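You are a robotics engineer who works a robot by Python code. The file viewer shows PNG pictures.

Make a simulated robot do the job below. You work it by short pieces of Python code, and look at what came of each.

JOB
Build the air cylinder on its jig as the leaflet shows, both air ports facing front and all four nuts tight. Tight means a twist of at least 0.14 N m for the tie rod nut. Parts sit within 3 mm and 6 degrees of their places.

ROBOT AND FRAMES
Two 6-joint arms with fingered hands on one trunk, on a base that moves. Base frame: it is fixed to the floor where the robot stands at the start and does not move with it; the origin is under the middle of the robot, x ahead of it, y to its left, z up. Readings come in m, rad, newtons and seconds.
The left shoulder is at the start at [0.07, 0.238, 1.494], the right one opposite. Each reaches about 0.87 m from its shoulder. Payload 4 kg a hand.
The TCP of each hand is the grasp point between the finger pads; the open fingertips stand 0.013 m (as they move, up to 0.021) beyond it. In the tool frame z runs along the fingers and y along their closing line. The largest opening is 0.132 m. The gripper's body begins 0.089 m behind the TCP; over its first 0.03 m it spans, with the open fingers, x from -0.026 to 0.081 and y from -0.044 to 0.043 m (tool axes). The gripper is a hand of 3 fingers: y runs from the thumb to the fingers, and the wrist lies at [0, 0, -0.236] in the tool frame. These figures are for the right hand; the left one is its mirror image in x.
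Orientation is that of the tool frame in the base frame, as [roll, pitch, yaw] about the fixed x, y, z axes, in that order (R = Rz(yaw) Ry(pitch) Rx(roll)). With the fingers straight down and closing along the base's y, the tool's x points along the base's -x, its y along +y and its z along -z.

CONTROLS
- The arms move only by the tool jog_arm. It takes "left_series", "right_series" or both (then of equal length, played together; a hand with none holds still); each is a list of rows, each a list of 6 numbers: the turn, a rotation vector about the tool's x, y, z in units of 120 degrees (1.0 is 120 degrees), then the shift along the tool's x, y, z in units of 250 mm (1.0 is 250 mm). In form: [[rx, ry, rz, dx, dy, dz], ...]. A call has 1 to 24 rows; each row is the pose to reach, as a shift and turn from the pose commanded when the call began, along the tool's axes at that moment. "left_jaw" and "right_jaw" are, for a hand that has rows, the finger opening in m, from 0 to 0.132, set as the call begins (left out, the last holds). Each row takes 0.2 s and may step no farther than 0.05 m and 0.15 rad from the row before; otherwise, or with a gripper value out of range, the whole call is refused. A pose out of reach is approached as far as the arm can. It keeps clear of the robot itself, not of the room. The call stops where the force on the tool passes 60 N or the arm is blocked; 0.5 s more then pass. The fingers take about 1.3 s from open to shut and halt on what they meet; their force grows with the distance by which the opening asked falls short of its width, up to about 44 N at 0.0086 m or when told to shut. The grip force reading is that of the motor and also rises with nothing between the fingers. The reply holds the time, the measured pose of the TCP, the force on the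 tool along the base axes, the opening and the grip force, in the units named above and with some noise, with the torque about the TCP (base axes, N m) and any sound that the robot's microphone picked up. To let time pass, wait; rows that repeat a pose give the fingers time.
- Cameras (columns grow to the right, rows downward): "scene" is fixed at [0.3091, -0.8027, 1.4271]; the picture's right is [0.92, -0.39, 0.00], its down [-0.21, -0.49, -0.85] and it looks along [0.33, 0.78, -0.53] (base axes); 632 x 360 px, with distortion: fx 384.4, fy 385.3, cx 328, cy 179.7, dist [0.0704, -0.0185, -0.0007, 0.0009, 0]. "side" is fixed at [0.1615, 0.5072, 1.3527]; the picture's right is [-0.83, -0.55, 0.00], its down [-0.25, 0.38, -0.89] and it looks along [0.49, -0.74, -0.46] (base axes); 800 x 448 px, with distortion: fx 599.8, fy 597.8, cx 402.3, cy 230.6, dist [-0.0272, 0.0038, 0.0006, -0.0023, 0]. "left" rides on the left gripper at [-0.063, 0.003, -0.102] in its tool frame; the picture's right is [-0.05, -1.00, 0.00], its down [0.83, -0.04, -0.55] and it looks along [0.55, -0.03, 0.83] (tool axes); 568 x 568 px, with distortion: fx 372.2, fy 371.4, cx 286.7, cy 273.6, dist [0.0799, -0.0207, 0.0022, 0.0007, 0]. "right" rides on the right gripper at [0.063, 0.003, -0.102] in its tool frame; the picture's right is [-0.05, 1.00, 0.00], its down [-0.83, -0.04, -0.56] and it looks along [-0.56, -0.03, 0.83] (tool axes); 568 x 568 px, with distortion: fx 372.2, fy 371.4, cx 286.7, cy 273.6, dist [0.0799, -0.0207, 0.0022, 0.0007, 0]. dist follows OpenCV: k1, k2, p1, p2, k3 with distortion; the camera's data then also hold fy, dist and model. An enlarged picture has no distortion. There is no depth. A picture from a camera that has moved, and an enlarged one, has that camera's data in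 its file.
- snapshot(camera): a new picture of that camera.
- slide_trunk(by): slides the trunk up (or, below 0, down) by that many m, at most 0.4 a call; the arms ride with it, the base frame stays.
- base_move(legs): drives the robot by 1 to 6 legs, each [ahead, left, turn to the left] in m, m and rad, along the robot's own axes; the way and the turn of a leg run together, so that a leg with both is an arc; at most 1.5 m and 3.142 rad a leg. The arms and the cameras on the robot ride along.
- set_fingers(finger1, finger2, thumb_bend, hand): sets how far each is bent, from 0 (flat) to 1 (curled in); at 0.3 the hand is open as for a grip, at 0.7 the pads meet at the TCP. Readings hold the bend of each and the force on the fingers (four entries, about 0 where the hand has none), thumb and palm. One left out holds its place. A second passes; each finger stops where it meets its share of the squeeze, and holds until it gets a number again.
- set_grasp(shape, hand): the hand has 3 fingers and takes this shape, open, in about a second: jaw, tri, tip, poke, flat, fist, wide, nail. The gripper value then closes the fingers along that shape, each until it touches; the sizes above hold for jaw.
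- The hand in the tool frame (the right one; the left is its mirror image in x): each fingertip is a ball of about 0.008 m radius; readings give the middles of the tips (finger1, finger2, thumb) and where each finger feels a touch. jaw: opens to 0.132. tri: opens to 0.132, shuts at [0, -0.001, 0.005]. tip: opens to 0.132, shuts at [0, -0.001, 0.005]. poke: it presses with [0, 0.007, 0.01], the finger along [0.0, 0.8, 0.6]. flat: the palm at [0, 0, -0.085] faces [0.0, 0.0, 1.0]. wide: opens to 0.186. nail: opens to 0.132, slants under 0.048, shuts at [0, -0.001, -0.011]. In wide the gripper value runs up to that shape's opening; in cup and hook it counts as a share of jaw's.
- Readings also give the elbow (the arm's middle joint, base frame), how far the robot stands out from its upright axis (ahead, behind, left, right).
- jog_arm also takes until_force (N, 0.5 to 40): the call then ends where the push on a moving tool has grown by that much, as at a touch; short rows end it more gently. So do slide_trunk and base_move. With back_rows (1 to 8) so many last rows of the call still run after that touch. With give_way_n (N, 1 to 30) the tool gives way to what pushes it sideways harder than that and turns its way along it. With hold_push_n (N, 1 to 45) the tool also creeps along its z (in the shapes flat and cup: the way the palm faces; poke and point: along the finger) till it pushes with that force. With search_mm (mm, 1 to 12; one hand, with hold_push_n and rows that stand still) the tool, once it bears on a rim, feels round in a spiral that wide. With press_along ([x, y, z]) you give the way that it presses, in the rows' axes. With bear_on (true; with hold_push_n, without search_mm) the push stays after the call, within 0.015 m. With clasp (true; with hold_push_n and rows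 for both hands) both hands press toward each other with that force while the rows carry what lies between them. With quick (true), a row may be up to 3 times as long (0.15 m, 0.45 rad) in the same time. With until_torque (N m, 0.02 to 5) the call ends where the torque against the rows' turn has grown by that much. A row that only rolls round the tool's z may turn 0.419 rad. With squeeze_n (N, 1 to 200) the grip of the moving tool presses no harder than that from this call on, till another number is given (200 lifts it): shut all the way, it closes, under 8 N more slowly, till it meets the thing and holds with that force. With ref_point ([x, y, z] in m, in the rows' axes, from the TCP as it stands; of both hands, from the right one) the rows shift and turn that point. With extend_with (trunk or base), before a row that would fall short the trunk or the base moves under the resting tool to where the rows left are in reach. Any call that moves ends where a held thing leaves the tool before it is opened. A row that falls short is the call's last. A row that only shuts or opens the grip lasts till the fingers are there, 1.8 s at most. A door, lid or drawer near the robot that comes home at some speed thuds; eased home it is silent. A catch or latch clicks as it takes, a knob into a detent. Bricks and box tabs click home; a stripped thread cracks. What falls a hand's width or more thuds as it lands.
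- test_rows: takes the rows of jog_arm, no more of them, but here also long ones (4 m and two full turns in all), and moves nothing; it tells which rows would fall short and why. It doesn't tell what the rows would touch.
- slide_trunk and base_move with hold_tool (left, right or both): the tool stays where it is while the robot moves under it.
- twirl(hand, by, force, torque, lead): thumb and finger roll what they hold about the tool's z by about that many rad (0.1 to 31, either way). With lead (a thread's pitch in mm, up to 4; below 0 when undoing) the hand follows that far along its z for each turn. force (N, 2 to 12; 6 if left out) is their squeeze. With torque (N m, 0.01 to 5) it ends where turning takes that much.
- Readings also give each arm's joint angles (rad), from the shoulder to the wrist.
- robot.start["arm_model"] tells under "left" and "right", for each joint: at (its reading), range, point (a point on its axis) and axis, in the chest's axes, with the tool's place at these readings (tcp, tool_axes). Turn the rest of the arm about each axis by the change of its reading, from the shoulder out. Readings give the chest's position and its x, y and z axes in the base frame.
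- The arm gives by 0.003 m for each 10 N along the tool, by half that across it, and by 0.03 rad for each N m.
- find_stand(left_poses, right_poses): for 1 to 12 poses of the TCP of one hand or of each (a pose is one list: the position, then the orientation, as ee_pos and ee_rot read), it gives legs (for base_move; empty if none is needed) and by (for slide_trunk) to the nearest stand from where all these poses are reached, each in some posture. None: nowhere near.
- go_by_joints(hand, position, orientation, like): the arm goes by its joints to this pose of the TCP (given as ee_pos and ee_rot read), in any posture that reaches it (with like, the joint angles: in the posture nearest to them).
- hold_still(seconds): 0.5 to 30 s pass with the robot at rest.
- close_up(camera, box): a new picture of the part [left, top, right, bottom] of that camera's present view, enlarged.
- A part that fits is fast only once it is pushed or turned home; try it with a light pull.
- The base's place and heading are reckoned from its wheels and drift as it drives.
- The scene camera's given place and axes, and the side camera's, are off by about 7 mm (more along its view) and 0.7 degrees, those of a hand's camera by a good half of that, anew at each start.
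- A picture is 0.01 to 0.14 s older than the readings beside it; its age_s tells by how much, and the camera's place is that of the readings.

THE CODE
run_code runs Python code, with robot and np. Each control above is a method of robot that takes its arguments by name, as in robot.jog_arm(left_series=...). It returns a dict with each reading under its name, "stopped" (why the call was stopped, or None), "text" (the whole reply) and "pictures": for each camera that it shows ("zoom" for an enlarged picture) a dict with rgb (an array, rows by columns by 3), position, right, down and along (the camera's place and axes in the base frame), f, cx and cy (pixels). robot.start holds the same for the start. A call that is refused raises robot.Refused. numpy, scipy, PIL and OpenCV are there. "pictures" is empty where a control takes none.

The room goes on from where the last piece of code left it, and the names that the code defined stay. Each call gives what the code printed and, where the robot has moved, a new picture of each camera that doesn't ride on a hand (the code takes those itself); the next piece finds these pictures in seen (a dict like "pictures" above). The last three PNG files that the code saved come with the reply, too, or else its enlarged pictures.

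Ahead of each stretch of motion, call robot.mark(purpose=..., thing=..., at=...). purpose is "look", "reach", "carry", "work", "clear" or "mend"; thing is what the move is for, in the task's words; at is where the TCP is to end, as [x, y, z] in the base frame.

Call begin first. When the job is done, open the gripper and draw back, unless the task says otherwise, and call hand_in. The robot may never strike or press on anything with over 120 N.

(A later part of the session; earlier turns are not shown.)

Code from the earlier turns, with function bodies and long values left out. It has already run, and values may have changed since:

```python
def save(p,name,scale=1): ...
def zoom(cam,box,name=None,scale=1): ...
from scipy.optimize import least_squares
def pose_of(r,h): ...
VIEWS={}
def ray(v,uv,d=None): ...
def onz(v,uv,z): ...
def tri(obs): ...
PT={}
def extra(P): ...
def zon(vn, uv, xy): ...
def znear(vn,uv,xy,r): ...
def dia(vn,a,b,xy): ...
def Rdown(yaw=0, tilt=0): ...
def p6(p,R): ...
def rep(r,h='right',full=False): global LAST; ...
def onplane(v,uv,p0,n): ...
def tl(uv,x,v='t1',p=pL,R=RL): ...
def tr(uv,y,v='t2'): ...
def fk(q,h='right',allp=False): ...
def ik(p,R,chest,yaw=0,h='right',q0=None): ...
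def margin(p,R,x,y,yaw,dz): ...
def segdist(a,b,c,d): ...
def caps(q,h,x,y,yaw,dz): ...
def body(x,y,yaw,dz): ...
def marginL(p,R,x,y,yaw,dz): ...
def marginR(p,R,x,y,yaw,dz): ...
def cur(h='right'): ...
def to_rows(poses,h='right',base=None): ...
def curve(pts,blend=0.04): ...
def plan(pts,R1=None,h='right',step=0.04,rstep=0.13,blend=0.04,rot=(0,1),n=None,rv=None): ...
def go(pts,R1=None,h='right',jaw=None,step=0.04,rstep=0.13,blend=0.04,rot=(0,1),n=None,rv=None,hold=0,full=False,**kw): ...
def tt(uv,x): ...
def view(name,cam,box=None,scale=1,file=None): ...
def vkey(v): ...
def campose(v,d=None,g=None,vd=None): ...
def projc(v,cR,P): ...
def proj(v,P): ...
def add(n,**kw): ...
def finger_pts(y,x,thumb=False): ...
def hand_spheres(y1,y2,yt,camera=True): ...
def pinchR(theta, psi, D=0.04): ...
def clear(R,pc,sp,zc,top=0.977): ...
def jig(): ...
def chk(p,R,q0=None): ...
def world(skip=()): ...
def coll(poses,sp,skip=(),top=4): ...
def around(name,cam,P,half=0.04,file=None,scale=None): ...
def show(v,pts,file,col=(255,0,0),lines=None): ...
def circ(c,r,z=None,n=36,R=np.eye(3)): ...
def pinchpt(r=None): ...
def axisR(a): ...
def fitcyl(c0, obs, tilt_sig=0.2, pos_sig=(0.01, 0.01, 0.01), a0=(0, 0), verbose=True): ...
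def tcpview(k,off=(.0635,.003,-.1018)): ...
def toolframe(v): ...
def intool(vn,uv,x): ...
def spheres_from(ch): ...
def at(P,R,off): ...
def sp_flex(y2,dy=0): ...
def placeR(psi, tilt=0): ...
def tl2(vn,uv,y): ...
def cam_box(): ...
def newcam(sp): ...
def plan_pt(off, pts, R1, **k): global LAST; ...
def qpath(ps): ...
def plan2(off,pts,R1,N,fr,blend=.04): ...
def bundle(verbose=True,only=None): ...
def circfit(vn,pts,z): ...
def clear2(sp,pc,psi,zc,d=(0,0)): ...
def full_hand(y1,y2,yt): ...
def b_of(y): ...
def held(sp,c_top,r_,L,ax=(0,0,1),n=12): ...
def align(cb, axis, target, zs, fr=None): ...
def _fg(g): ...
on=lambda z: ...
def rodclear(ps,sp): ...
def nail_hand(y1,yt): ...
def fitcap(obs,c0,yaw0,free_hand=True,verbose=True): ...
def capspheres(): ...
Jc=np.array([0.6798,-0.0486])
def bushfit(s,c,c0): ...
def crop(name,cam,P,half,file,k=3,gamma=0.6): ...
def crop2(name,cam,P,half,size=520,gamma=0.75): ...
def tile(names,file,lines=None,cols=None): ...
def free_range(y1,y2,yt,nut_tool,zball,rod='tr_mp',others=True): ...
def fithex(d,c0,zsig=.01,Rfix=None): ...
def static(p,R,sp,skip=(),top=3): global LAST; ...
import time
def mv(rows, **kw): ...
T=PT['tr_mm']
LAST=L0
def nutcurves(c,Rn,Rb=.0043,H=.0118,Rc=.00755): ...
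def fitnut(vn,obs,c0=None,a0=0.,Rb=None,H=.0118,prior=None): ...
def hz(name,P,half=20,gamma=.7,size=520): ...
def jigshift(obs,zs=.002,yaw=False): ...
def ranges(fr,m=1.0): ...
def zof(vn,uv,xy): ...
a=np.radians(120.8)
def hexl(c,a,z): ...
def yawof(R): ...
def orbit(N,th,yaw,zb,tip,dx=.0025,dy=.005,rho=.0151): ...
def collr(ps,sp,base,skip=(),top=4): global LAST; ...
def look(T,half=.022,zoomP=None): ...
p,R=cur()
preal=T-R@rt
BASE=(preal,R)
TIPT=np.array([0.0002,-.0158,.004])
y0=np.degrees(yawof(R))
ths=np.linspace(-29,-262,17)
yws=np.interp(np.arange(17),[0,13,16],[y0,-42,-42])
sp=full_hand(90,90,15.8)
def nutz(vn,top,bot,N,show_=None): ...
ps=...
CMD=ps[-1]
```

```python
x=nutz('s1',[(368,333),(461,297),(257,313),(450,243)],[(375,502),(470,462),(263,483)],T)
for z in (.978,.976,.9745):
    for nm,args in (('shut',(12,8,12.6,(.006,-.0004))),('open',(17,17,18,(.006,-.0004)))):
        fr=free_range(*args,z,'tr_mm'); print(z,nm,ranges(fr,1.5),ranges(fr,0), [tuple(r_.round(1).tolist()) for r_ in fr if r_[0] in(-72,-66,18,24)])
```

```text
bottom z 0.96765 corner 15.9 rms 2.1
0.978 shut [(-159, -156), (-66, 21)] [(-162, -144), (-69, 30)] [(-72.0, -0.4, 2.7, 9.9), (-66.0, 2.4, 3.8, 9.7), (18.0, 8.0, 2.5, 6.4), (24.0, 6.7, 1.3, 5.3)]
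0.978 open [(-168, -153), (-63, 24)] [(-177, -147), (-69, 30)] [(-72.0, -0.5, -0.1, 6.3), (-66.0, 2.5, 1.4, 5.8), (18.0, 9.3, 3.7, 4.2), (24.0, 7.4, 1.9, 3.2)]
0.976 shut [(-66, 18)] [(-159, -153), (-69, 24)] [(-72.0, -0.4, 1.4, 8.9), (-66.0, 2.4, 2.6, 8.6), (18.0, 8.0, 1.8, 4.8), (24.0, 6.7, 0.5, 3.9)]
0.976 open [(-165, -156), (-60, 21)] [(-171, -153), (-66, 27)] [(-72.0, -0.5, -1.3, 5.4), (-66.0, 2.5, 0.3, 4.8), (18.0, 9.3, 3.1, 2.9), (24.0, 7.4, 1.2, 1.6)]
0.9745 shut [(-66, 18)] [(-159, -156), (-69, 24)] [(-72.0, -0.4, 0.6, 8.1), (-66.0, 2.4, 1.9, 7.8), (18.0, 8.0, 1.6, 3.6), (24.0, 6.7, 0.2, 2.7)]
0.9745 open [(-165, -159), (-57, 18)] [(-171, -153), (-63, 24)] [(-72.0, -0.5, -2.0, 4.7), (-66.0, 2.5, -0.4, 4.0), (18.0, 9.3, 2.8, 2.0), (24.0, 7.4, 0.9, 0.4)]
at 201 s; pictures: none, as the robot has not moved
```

```python
F_=jigshift([('h1z',PT['tr_mm'],(375,383)),('h1',PT['tr_pm'],(490,338))],zs=.001)
pT,RT_=toolframe(VIEWS['h1z']); rt=RT_.T@(F_(PT['tr_mm'])-pT); p,R=cur(); preal=T-R@rt; print('rod top in tool',(rt*1000).round(2),preal,CMD[0],p)
def inward(k): return np.degrees(np.arctan2(*(Jc-PT[k][:2])[::-1]))
print({k:round(inward(k),1) for k in('tr_mm','tr_pm','tr_pp','tr_mp')})
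PF1=np.array([.0062,-.0002,0]); PF2=np.array([-.0058,-.0002,0])
def grip(N,yaw,z,P2): 
    R=Rdown(np.radians(yaw)); return (np.r_[N[:2],z]-R@P2,R)
Y0=inward('tr_mm')-180+18; print(Y0)
BASE=(preal,R); g=grip(T,Y0,.9835,PF1)
L0=LAST; LAST=dict(LAST,right_ee_pos=preal)
ps=plan([preal+[0,-.002,.044],g[0]+[0,0,.046],g[0]+[0,0,.012]],g[1],step=.022,rstep=.145,blend=.014,rot=(.2,.8)); LAST=L0
for s_ in (full_hand(85,85,4),full_hand(50,50,17),full_hand(17,17,18)): collr(ps,s_,BASE,top=3)
qpath(ps); print(len(ps)); print(np.round([np.r_[q_[0],np.degrees(yawof(q_[1]))] for q_ in ps],4))
print(robot.test_rows(right_series=to_rows(ps,base=BASE))['text'])
```

```text
jig shift [-1.32  1.41  1.83] 0.0 res [ 1.  -1.  -2.7  2.5  1.8  0. ]
rod top in tool [ 20.15 -24.65   1.87] [ 0.6916 -0.0653  0.9812] [ 0.6902 -0.0637  0.9813] [ 0.6896 -0.0648  0.983 ]
{'tr_mm': np.float64(47.6), 'tr_pm': np.float64(136.9), 'tr_pp': np.float64(-132.8), 'tr_mp': np.float64(-42.5)}
-114.4202370845785
clearance [('tr_pm', (0.0, 'th', 0)), ('bushJ', (2.6, 'th', 0)), ('tr_mm', (4.6, 'th', 16))]
clearance [('tr_pp', (5.9, 'f1', 1)), ('capJ', (5.9, 'th', 0)), ('tr_mm', (8.2, 'th', 0))]
clearance [('bushJ', (-3.7, 'f1', 0)), ('tr_pp', (0.2, 'f1', 0)), ('prodJ', (0.8, 'f1', 2))]
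q min [-0.33  0.55  0.    1.9   0.54 -1.7  -0.13  0.  ] max [-0.21  0.71  0.    2.1   0.67 -1.63  1.26  0.  ] max step [0.02 0.02 0.   0.03 0.02 0.01 0.16 0.  ]
17
[[   0.6916   -0.0655    0.9839  -42.0318]
 [   0.6916   -0.0657    0.9892  -42.0318]
 [   0.6916   -0.066     0.9959  -42.0318]
 [   0.6916   -0.0663    1.0025  -42.9719]
 [   0.6916   -0.0666    1.0092  -50.8061]
 [   0.6911   -0.067     1.0158  -58.6404]
 [   0.6885   -0.0679    1.0218  -66.4746]
 [   0.6833   -0.0694    1.0256  -74.3089]
 [   0.677    -0.071     1.0271  -82.1431]
 [   0.6706   -0.0726    1.0278  -89.9774]
 [   0.6642   -0.0742    1.0273  -97.8116]
 [   0.6593   -0.0755    1.0232 -105.6459]
 [   0.6578   -0.0759    1.0168 -113.4801]
 [   0.6577   -0.0759    1.0102 -114.4202]
 [   0.6577   -0.0759    1.0035 -114.4202]
 [   0.6577   -0.0759    0.9982 -114.4202]
 [   0.6577   -0.0759    0.9955 -114.4202]]
every row is in reach
right fingertips at the last pose, as now bent (base frame): [[0.74, -0.099, 0.995], [0.729, -0.121, 0.996], [0.654, -0.074, 0.998]]
at 201 s; pictures: scene, side
```

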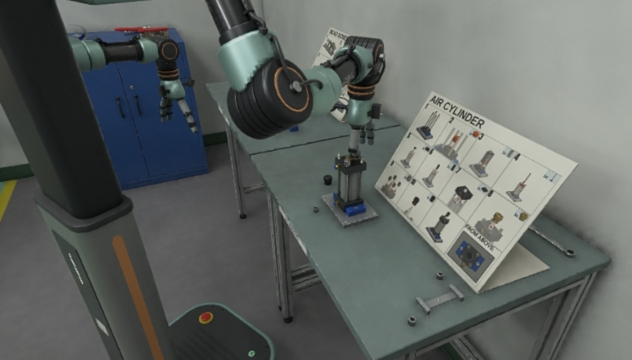

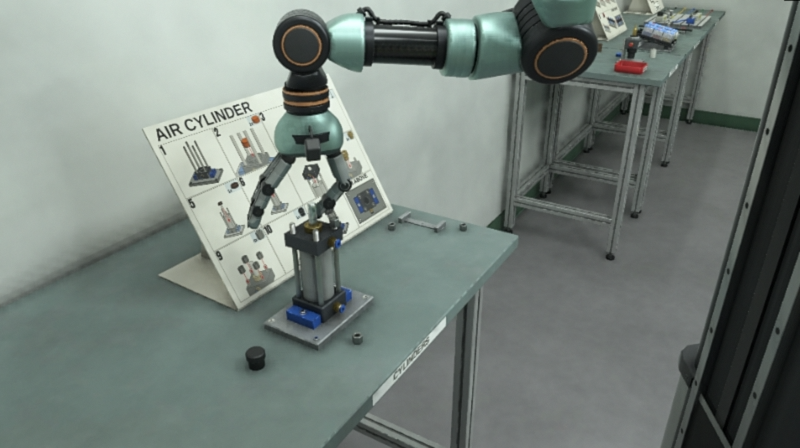

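```python
BASE=(preal,CMD[1]); g=grip(T,Y0,.9835,PF1)
W=[(preal+[0,-.001,.012],-42),(preal+[0,-.002,.028],-42),(preal+[-.002,-.003,.042],-50),(preal+[-.012,-.006,.046],-68),(preal+[-.024,-.009,.046],-88),(g[0]+[0,0,.040],-106),(g[0]+[0,0,.026],Y0),(g[0]+[0,0,.013],Y0)]
ps=[(P_,Rdown(np.radians(y))) for P_,y in W]
collr(ps[2:],full_hand(17,17,18),ps[1],top=3); collr(ps,full_hand(50,50,17),BASE,top=3)
robot.mark(purpose='mend',thing='tie rod nut',at=g[0].tolist())
try:
    r=rep(robot.jog_arm(right_series=to_rows(ps,base=BASE),right_jaw=.018)); CMD=ps[-1]; print(CMD[0])
    look(T)
except robot.Refused as e: print('refused',e)
```

```text
clearance [('prodJ', (2.9, 'f1', 0)), ('tr_mm', (10.4, 'f1', 5)), ('bushJ', (13.4, 'f1', 5))]
clearance [('tr_pp', (5.8, 'f1', 0)), ('tr_mm', (8.9, 'th', 0)), ('capJ', (9.1, 'th', 0))]
refused row 4 steps farther than a row can; nothing moved
at 201 s; pictures: scene, side
```

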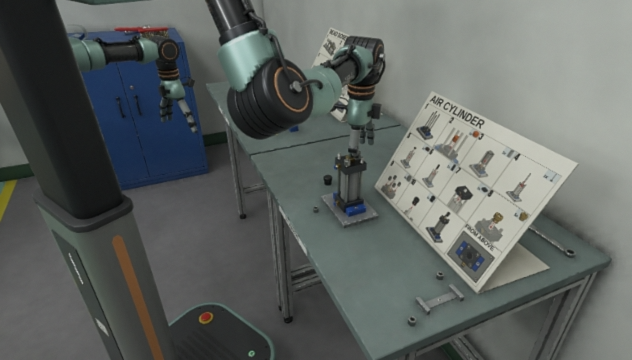

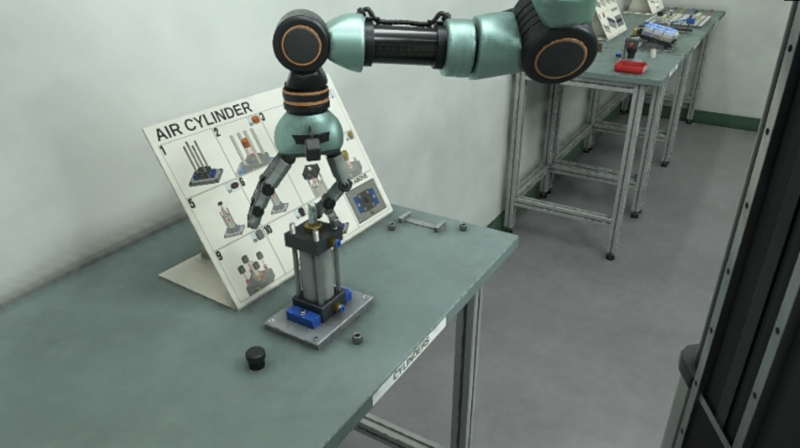

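```python
Wp=[preal+[0,-.001,.012],preal+[0,-.002,.028],preal+[-.001,-.003,.041],preal+[-.007,-.005,.046],preal+[-.015,-.007,.046],preal+[-.023,-.009,.046],g[0]+[.004,0,.044],g[0]+[0,0,.037],g[0]+[0,0,.027],g[0]+[0,0,.018],g[0]+[0,0,.013]]
Wy=np.r_[-42,np.linspace(-42,Y0,10)[1:],Y0]
ps=[(P_,Rdown(np.radians(y))) for P_,y in zip(Wp,Wy)]
collr(ps[3:],full_hand(17,17,18),ps[2],top=3); collr(ps,full_hand(50,50,17),BASE,top=3)
r=rep(robot.jog_arm(right_series=to_rows(ps,base=BASE),right_jaw=.018)); CMD=ps[-1]; print(CMD[0])
look(T)
```

```text
clearance [('prodJ', (6.5, 'f1', 5)), ('tr_mm', (10.4, 'f1', 7)), ('bushJ', (13.4, 'f1', 7))]
clearance [('tr_pp', (5.8, 'f1', 0)), ('tr_mm', (8.9, 'th', 0)), ('capJ', (9.1, 'th', 0))]
stop: None | t 203.8 pos [0.6579, -0.0753, 0.9974] rot [-3.139, -0.005, 1.15] F [0.6, 1.1, -0.9] T [-0.02, -0.01, 0.0] open 0.0183 gf 0.0
   bend [0.65, 0.66, 0.65] ff [0.1, 0.1, 0.0, 0.0, 0.0, 0.1] tips [[0.0115, 0.0173, 0.0043], [-0.012, 0.0156, 0.0048], [-0.0002, -0.0146, 0.0031]] q [-0.346, 0.637, 0.0, 2.059, 0.597, -1.623, 1.237]
    right joints allow a turn about the tool's z of : [1.745, -4.189]
[ 0.6577 -0.0759  0.9965]
at 204 s; pictures: scene, side, a.png, b.png
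```

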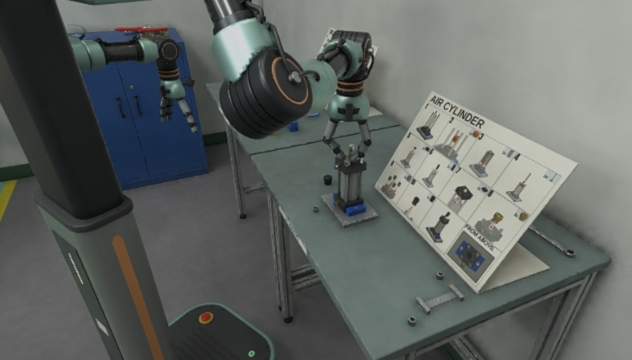

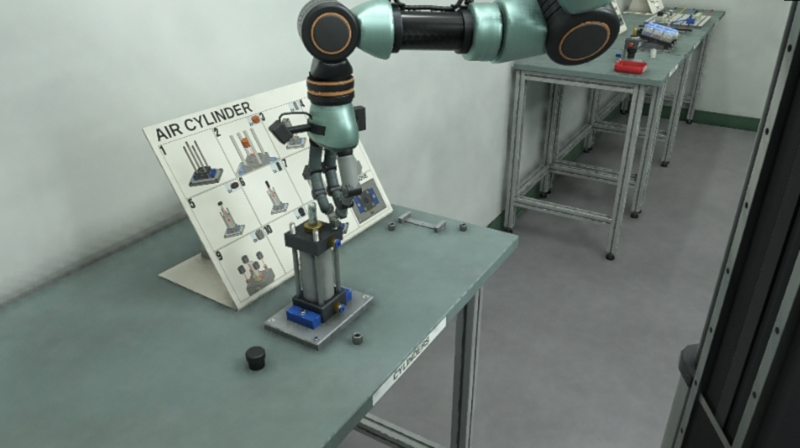

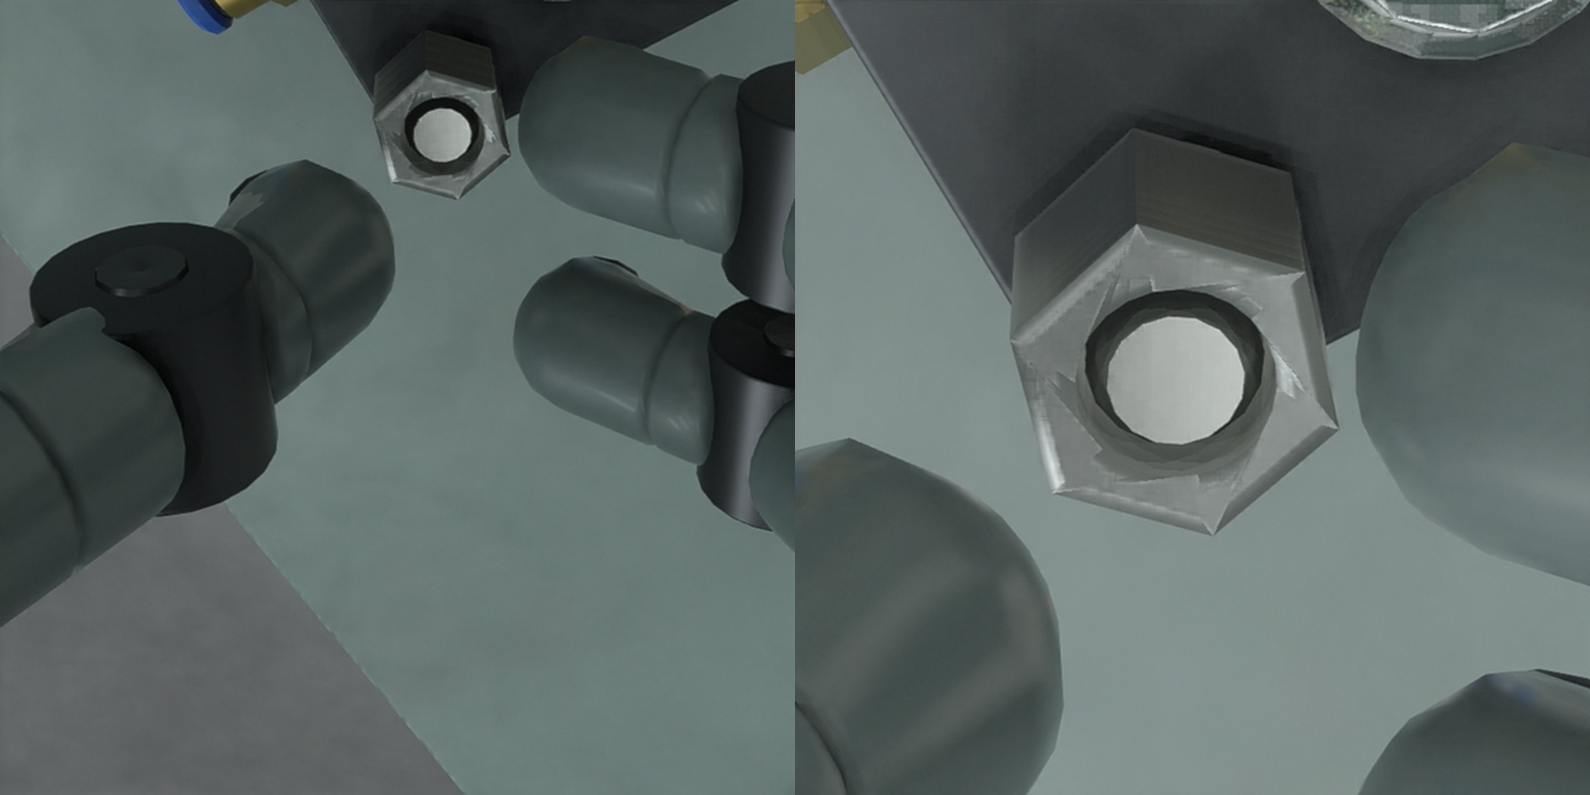

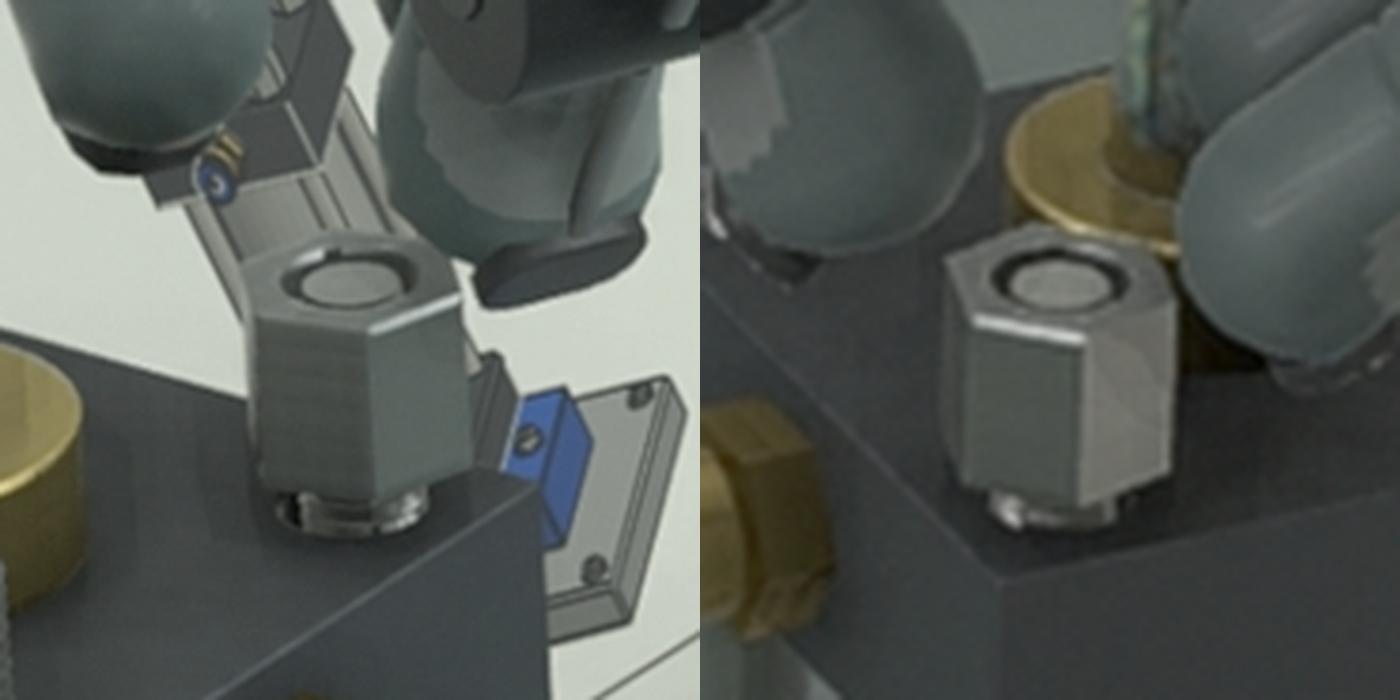

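```python
from scipy.optimize import minimize
from scipy.ndimage import map_coordinates, gaussian_filter
def nutmodel(x,dn):
    # x: top centre (mm, tool), angle(deg), rod top above nut top (mm); dn: world down in tool axes
    ex=np.array([1.,0,0])-dn*dn[0]; ex/=np.linalg.norm(ex); ey=np.cross(dn,ex); c=x[:3]/1000
    a=np.radians(x[3])+np.arange(7)*np.pi/3; V=.00755*(np.outer(np.cos(a),ex)+np.outer(np.sin(a),ey))
    t=np.linspace(.1,.9,9)[:,None]; Cs=[c+V[k]+(V[k+1]-V[k])*t for k in range(6)]
    far=[k for k in range(6) if (V[k]+V[k+1])[0]>.004]; Cs+=[c+dn*.0118+V[k]+(V[k+1]-V[k])*t for k in far]
    b=np.linspace(0,2*np.pi,49); O=np.outer(np.cos(b),ex)+np.outer(np.sin(b),ey)
    return Cs,c+.0043*O,c-dn*x[4]/1000+.00298*O
def autonut(vn,c0,h0,a0=None,file=None,zsig=1.5,verbose=True):
    v=VIEWS[vn]; pT,RT_=toolframe(v); dn=RT_.T@[0,0,-1.]; I=np.asarray(v['rgb']).astype(float).mean(2); sc=v['scale']
    def score(x,Gx,Gy,w=(1,1,1)):
        Cs,bo,ro=nutmodel(x,dn); tot=0; allc=Cs+[bo,ro]; Uall=(proj(v,np.vstack(allc)@RT_.T+pT)+.5)/sc-.5; i0=0
        for i,C in enumerate(allc):
            Uv=Uall[i0:i0+len(C)]; i0+=len(C); ww=w[0] if i<len(Cs) else w[1+i-len(Cs)]
            if not ww: continue
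            tt=np.gradient(Uv,axis=0); tt/=np.linalg.norm(tt,axis=1)[:,None]
            g=map_coordinates(Gx,Uv[:,::-1].T,order=1)*tt[:,1]-map_coordinates(Gy,Uv[:,::-1].T,order=1)*tt[:,0]
            tot+=ww*np.sqrt(np.abs(g)).sum()
        return -tot+.5*((x[2]-c0[2])/zsig)**2
    def grads(s): return gaussian_filter(I,s,order=(0,1))*s,gaussian_filter(I,s,order=(1,0))*s
    G1=grads(5); G2=grads(1.5); cand=[]
    for a_ in ((0,12,24,36,48) if a0 is None else (a0-10,a0,a0+10)):
        for dx in np.arange(-2,2.1,.5):
            for dy in np.arange(-2,2.1,.5):
                x=np.r_[c0[0]+dx,c0[1]+dy,c0[2],a_,h0]; cand.append((score(x,*G1,w=(1,0,0)),x))
    cand.sort(key=lambda a:a[0]); res=[]
    for _,x in cand[:5]:
        for Gs,st in ((G1,.4),(G2,.15)):
            f=lambda y:score(np.r_[y,h0],*Gs,w=(1,.5 if h0<.5 else 0,0))
            s=minimize(f,x[:4],method='Nelder-Mead',options=dict(initial_simplex=np.vstack([x[:4],x[:4]+np.diag([st,st,2*st,10*st])]),xatol=.01,fatol=.05)); x=np.r_[s.x,h0]
        res.append((s.fun,x))
    x=min(res,key=lambda a:a[0])[1]; hs=np.arange(-1.5,4.5,.03); sv=[score(np.r_[x[:4],h],*G2,w=(0,0,1)) for h in hs]; x[4]=hs[int(np.argmin(sv))]
    Cs,bo,ro=nutmodel(x,dn)
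    if file: show(vn,[],file,lines=[C@RT_.T+pT for C in Cs+[bo[::2],ro[::2]]])
    head=(np.degrees(np.arctan2(RT_[1,0],RT_[0,0]))-x[3])%60
    if verbose: print('nut top in tool',x[:3].round(2),'angle in tool',round(x[3]%60,1),'corner heading',round(head,1),'rod above nut',round(x[4],2))
    return x,head
p,R=cur(); c0=R.T@(T-CMD[0])*1000
t0=time.time(); x,hd=autonut('h1z',c0,-.5,file='a.png'); print(c0,time.time()-t0)
cn,Rn_,Ls=fitnut('h1z',dict(vt=[(343,225),(510,271),(544,427),(418,535),(259,492),(216,342)],vb=[(341,128),(498,170),(220,235)]),c0=c0/1000,Rb=.0043,prior=.003)
```

```text
nut top in tool [ 5.85  0.36 17.78] angle in tool 49.2 corner heading 16.6 rod above nut -0.33
[ 6.1148 -0.1217 17.255 ] 2.8553850650787354
top [ 5.38  0.41 18.73] tilt [ -0.3   0.7 -11. ] bore 4.3 bottom [ 5.54  0.47 30.53] rms 1.09
at 204 s; pictures: a.png
```

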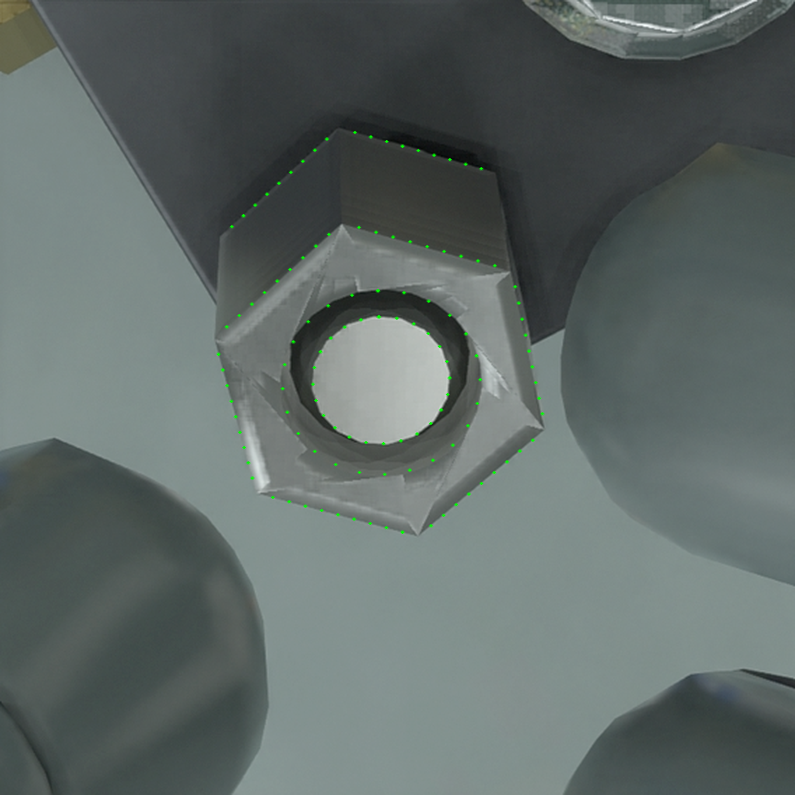

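```python
robot.mark(purpose='work',thing='tie rod nut',at=g[0].tolist())
r=mv([(0,0,0,-.2,.2,8),(0,0,0,-.4,.4,13.8)])
def peek(c0,h0,a0=None,file='a.png',**k):
    p,R=cur(); v=view('_tmp','right'); pT,RT_=toolframe(v); hz('h1z',pT+RT_@(np.array(c0)/1000+[0,0,.002]),size=795); return autonut('h1z',np.array(c0,float),h0,a0,file,**k)
x,hd=peek([6.1,0,4],-.3,49)
REF=[.006,0,.004]
r=mv([(0,0,a_,0,0,0) for a_ in (0,20,40,60,80)],jaw=0,ref_point=REF,squeeze_n=20,hold_push_n=3,until_torque=.15)
view('h1','right',[130,110,440,420],1.4); hz('h2z',T,size=795); tile(['h1','h2z'],'b.png')
crop2('s1','side',T-[0,0,.003],.03,size=700); crop2('c1','scene',T-[0,0,.003],.03,size=700); tile(['s1','c1'],'c.png')
```

```text
stop: None | t 204.6 pos [0.6568, -0.0761, 0.9823] rot [-3.139, -0.002, 1.152] F [0.3, -0.8, -0.1] T [-0.01, 0.01, 0.01] open 0.0185 gf 0.1
   bend [0.64, 0.65, 0.64] ff [0.0, 0.1, 0.1, 0.0, 0.0, 0.1] tips [[0.012, 0.0167, 0.0052], [-0.012, 0.0167, 0.0056], [-0.0004, -0.0178, 0.004]] q [-0.346, 0.597, 0.0, 2.018, 0.56, -1.599, 1.197]
    right joints allow a turn about the tool's z of : [1.745, -4.189]
nut top in tool [ 7.23 -0.19  2.54] angle in tool 49.3 corner heading 16.6 rod above nut -0.33
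Traceback (most recent call last):
  File "code193", line 7, in <module>
    r=mv([(0,0,a_,0,0,0) for a_ in (0,20,40,60,80)],jaw=0,ref_point=REF,squeeze_n=20,hold_push_n=3,until_torque=.15)
  File "code165", line 5, in mv
    return rep(robot.jog_arm(right_series=rs,**kw))
               ~~~~~~~~~~~~~^^^^^^^^^^^^^^^^^^^^^^
Refused: row 2 steps farther than a row can; nothing moved
at 205 s; pictures: scene, side, a.png
```

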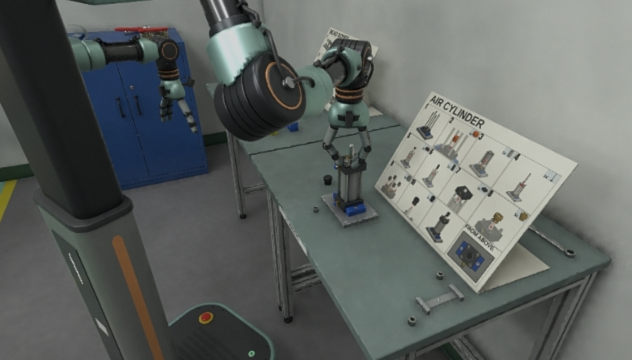

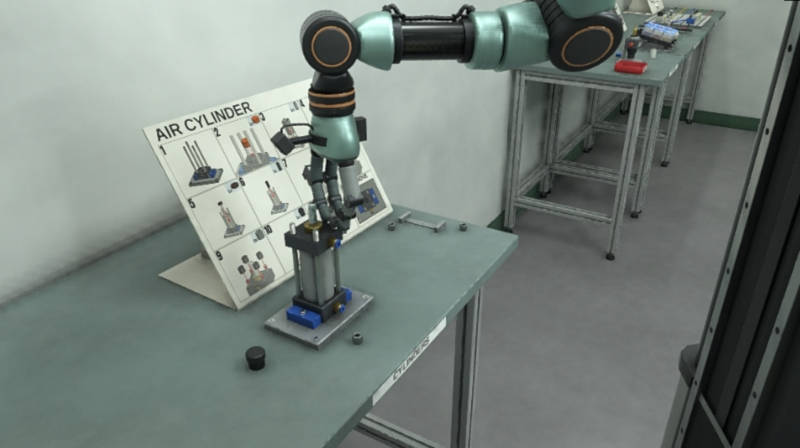

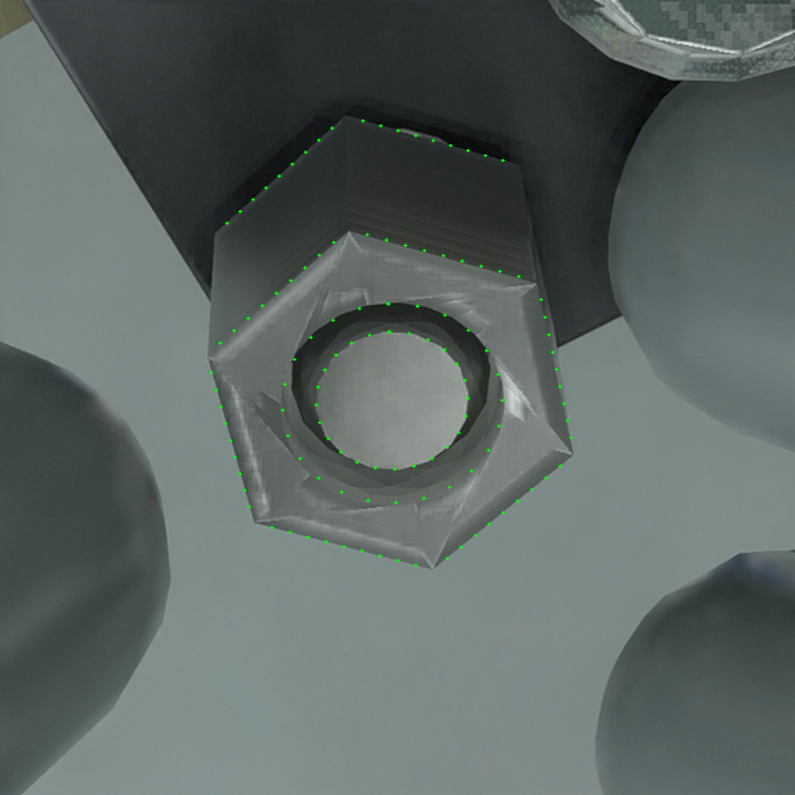

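```python
REF=[.0068,-.0002,.004]
r=mv([(0,0,a_,0,0,0) for a_ in np.linspace(0,80,11)],jaw=0,ref_point=REF,squeeze_n=20,hold_push_n=3,until_torque=.15)
def wide():
    view('h1','right',[130,60,440,370],1.4); v=view('_tmp','right'); pT,RT_=toolframe(v); hz('h2z',pT+RT_@[.0065,0,.005],size=795); tile(['h1','h2z'],'b.png')
    crop2('s1','side',T-[0,0,.003],.03,size=700); crop2('c1','scene',T-[0,0,.003],.03,size=700); tile(['s1','c1'],'c.png')
wide()
```

```text
stop: None | t 208.7 pos [0.6545, -0.0663, 0.9807] rot [-3.135, -0.004, -0.253] F [2.7, 1.7, 1.3] T [0.0, -0.04, 0.07] open 0.0044 gf 19.9
   bend [0.67, 0.74, 0.69] ff [13.2, 0.0, 0.0, 0.1, 17.9, 0.0] tips [[0.0112, 0.0133, 0.0048], [-0.0124, -0.0011, 0.0009], [0.0001, -0.008, 0.0028]] q [-0.337, 0.546, 0.0, 2.023, 0.511, -1.616, 2.585]
    right_touch : [[0.0095, 0.0098, 0.0053], None, [0.0005, -0.0026, 0.0027]]
    right joints allow a turn about the tool's z of : [0.349, -5.585]
at 209 s; pictures: scene, side, b.png, c.png
```

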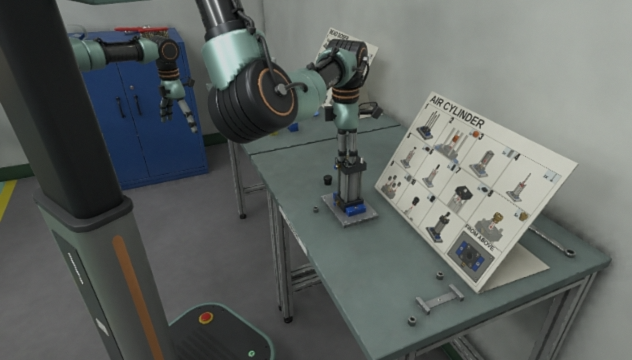

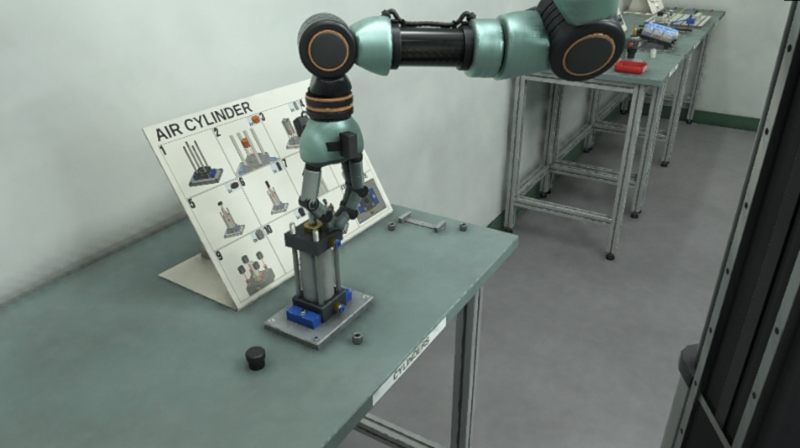

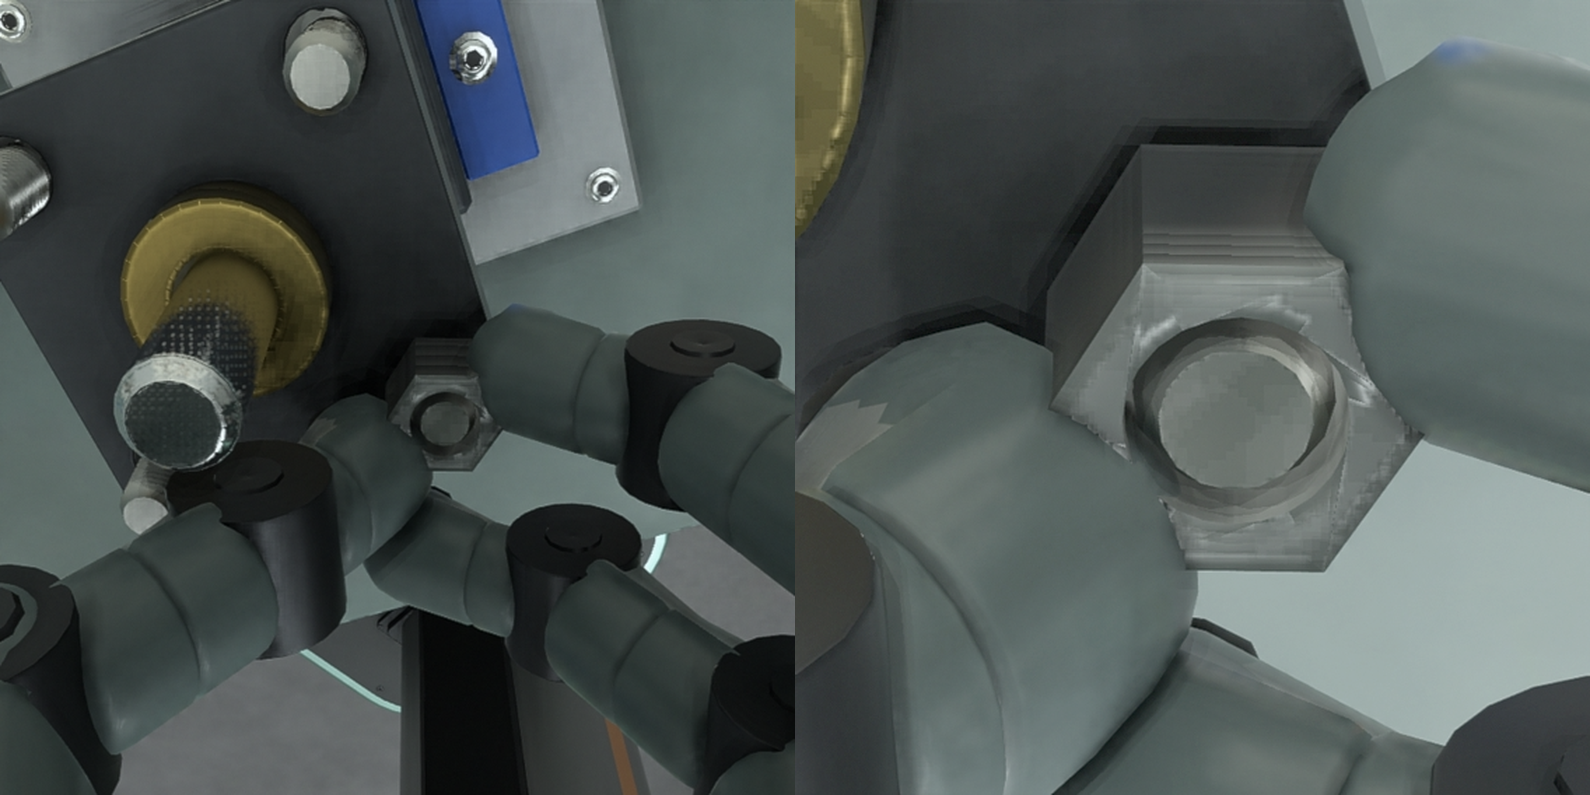

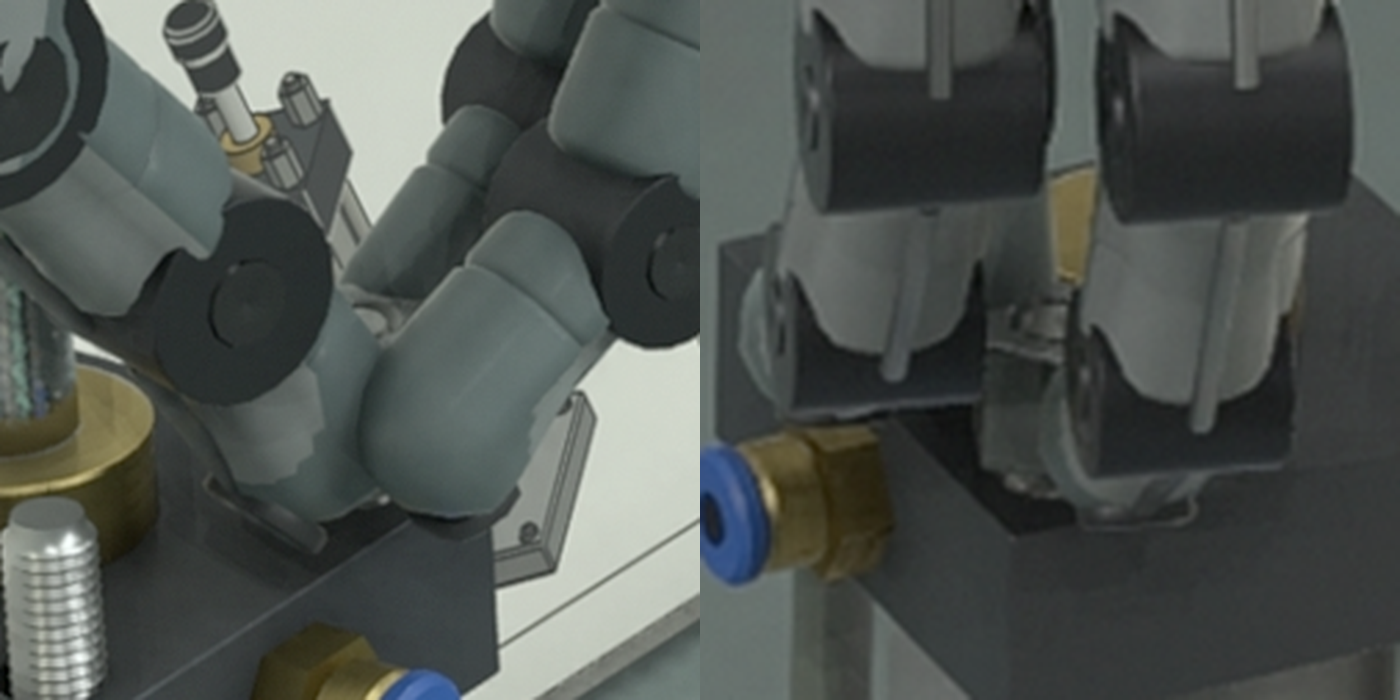

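```python
r=mv([(0,0,-a_,0,0,-d) for a_,d in zip((0,20,40,60,80),(0,.3,.6,.8,.8))],jaw=.018,ref_point=REF,quick=True)
x,hd=peek([6.5,0,3],0)
crop2('s1','side',T-[0,0,.003],.03,size=700); crop2('c1','scene',T-[0,0,.003],.03,size=700); tile(['s1','c1'],'c.png')
```

```text
stop: None | t 211.8 pos [0.6565, -0.0764, 0.9803] rot [3.139, -0.004, 1.146] F [0.7, -1.1, -0.4] T [0.03, -0.01, -0.01] open 0.019 gf 0.1
   bend [0.65, 0.65, 0.64] ff [0.0, 0.1, 0.0, 0.0, 0.1, 0.0] tips [[0.0121, 0.0172, 0.0048], [-0.012, 0.0162, 0.0051], [-0.0003, -0.0178, 0.0039]] q [-0.347, 0.592, 0.0, 2.012, 0.552, -1.593, 1.196]
    right joints allow a turn about the tool's z of : [1.745, -4.189]
nut top in tool [6.45 0.62 0.36] angle in tool 55.9 corner heading 9.7 rod above nut -0.09
at 212 s; pictures: scene, side, a.png, c.png
```

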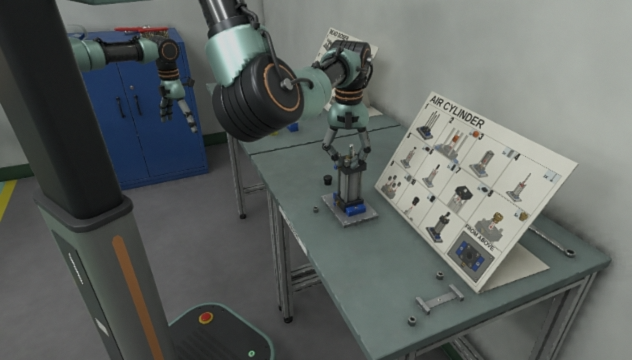

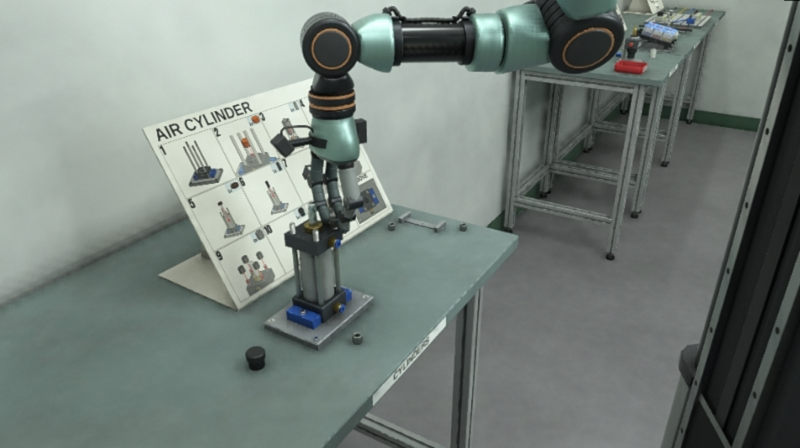

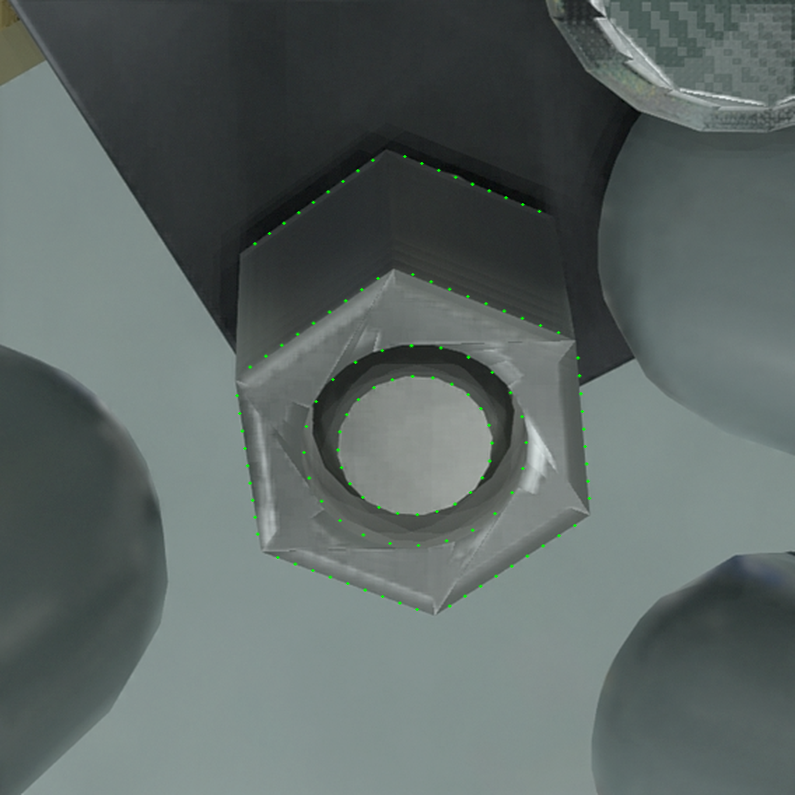

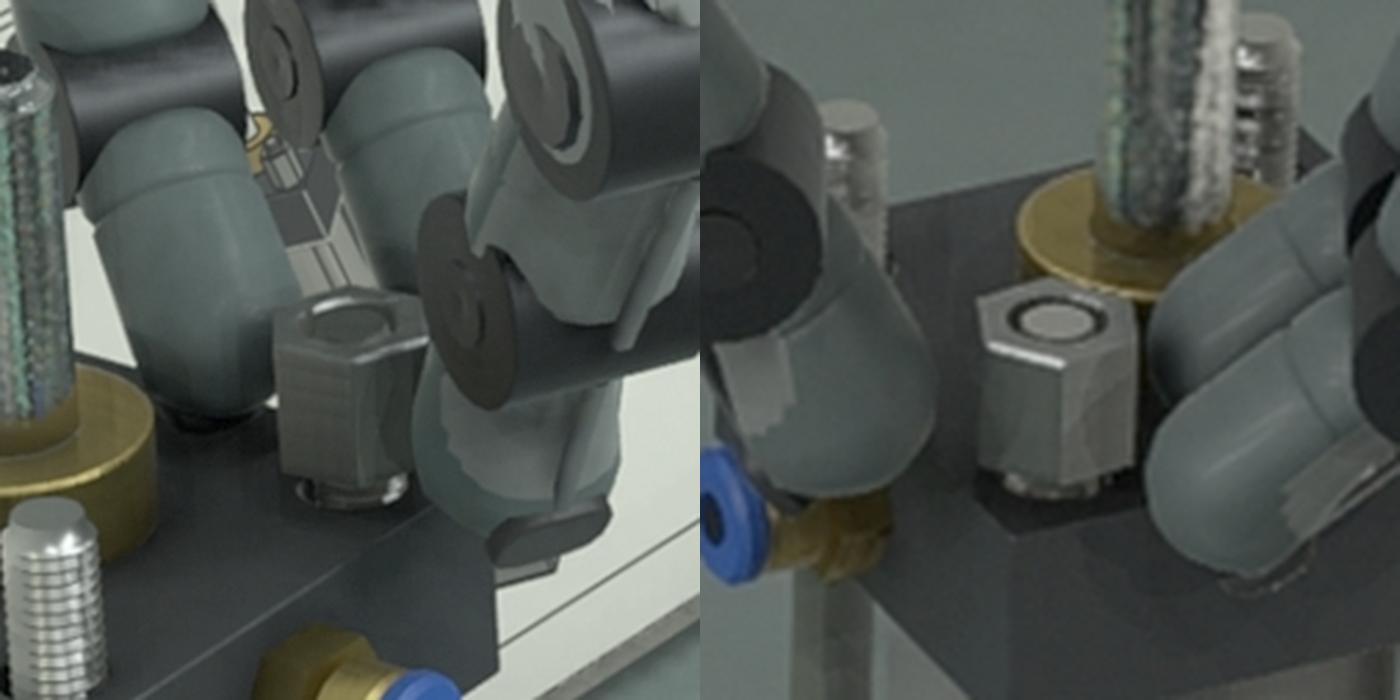

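```python
ST=dict(x=x.copy(),hd=hd,log=[])
def brief(r):
    p,R=cur(); F=np.array(r['right_force']); d=-(R@np.array(ST['ref'])); Tn=r['right_ft_torque'][2]+d[0]*F[1]-d[1]*F[0]
    print('  t',r['clock'],'yaw',round(np.degrees(yawof(R)),1),'F',F,'Tnut',round(Tn,3),'ff',[r['right_finger forces'][i] for i in(0,1,4)],'tips y',[round(t[1]*1000,1) for t in r['right_fingertips']],'stop',(r['stopped'] or '')[:70],r.get('heard',''))
    return Tn
def jog(rows,**kw):
    global LAST
    rs=[[float(r[0])/120,float(r[1])/120,float(r[2])/120,float(r[3])/250,float(r[4])/250,float(r[5])/250] for r in rows]
    if 'jaw' in kw: kw['right_jaw']=float(kw.pop('jaw'))
    LAST=robot.jog_arm(right_series=rs,**kw); return LAST
r=jog([(0,0,0,0,.3,-2.8)]); ST['ref']=REF; brief(r)
x,hd=peek([6.5,0,3],0,56)
r=jog([(0,0,0,0,0,.02),(0,0,0,0,0,.04)]+[(0,0,a_,0,0,a_/360*1.25+.1) for a_ in (20.5,41,61.5,82)],jaw=.005,ref_point=[x[0]/1000,x[1]/1000,0],squeeze_n=12,quick=True); brief(r)
wide()
```

```text
t 212.5 yaw -114.4 F [ 0.  -0.6  0.3] Tnut -0.008 ff [0.1, 0.0, 0.1] tips y [17.2, 16.2, -17.8] stop  
nut top in tool [6.29 0.43 2.64] angle in tool 56.1 corner heading 9.4 rod above nut -0.09
  t 214.9 yaw 163.4 F [0.2 0.  0. ] Tnut 0.02 ff [7.8, 0.0, 8.7] tips y [12.3, 2.5, -9.9] stop
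at 215 s; pictures: scene, side, a.png, b.png, c.png
```

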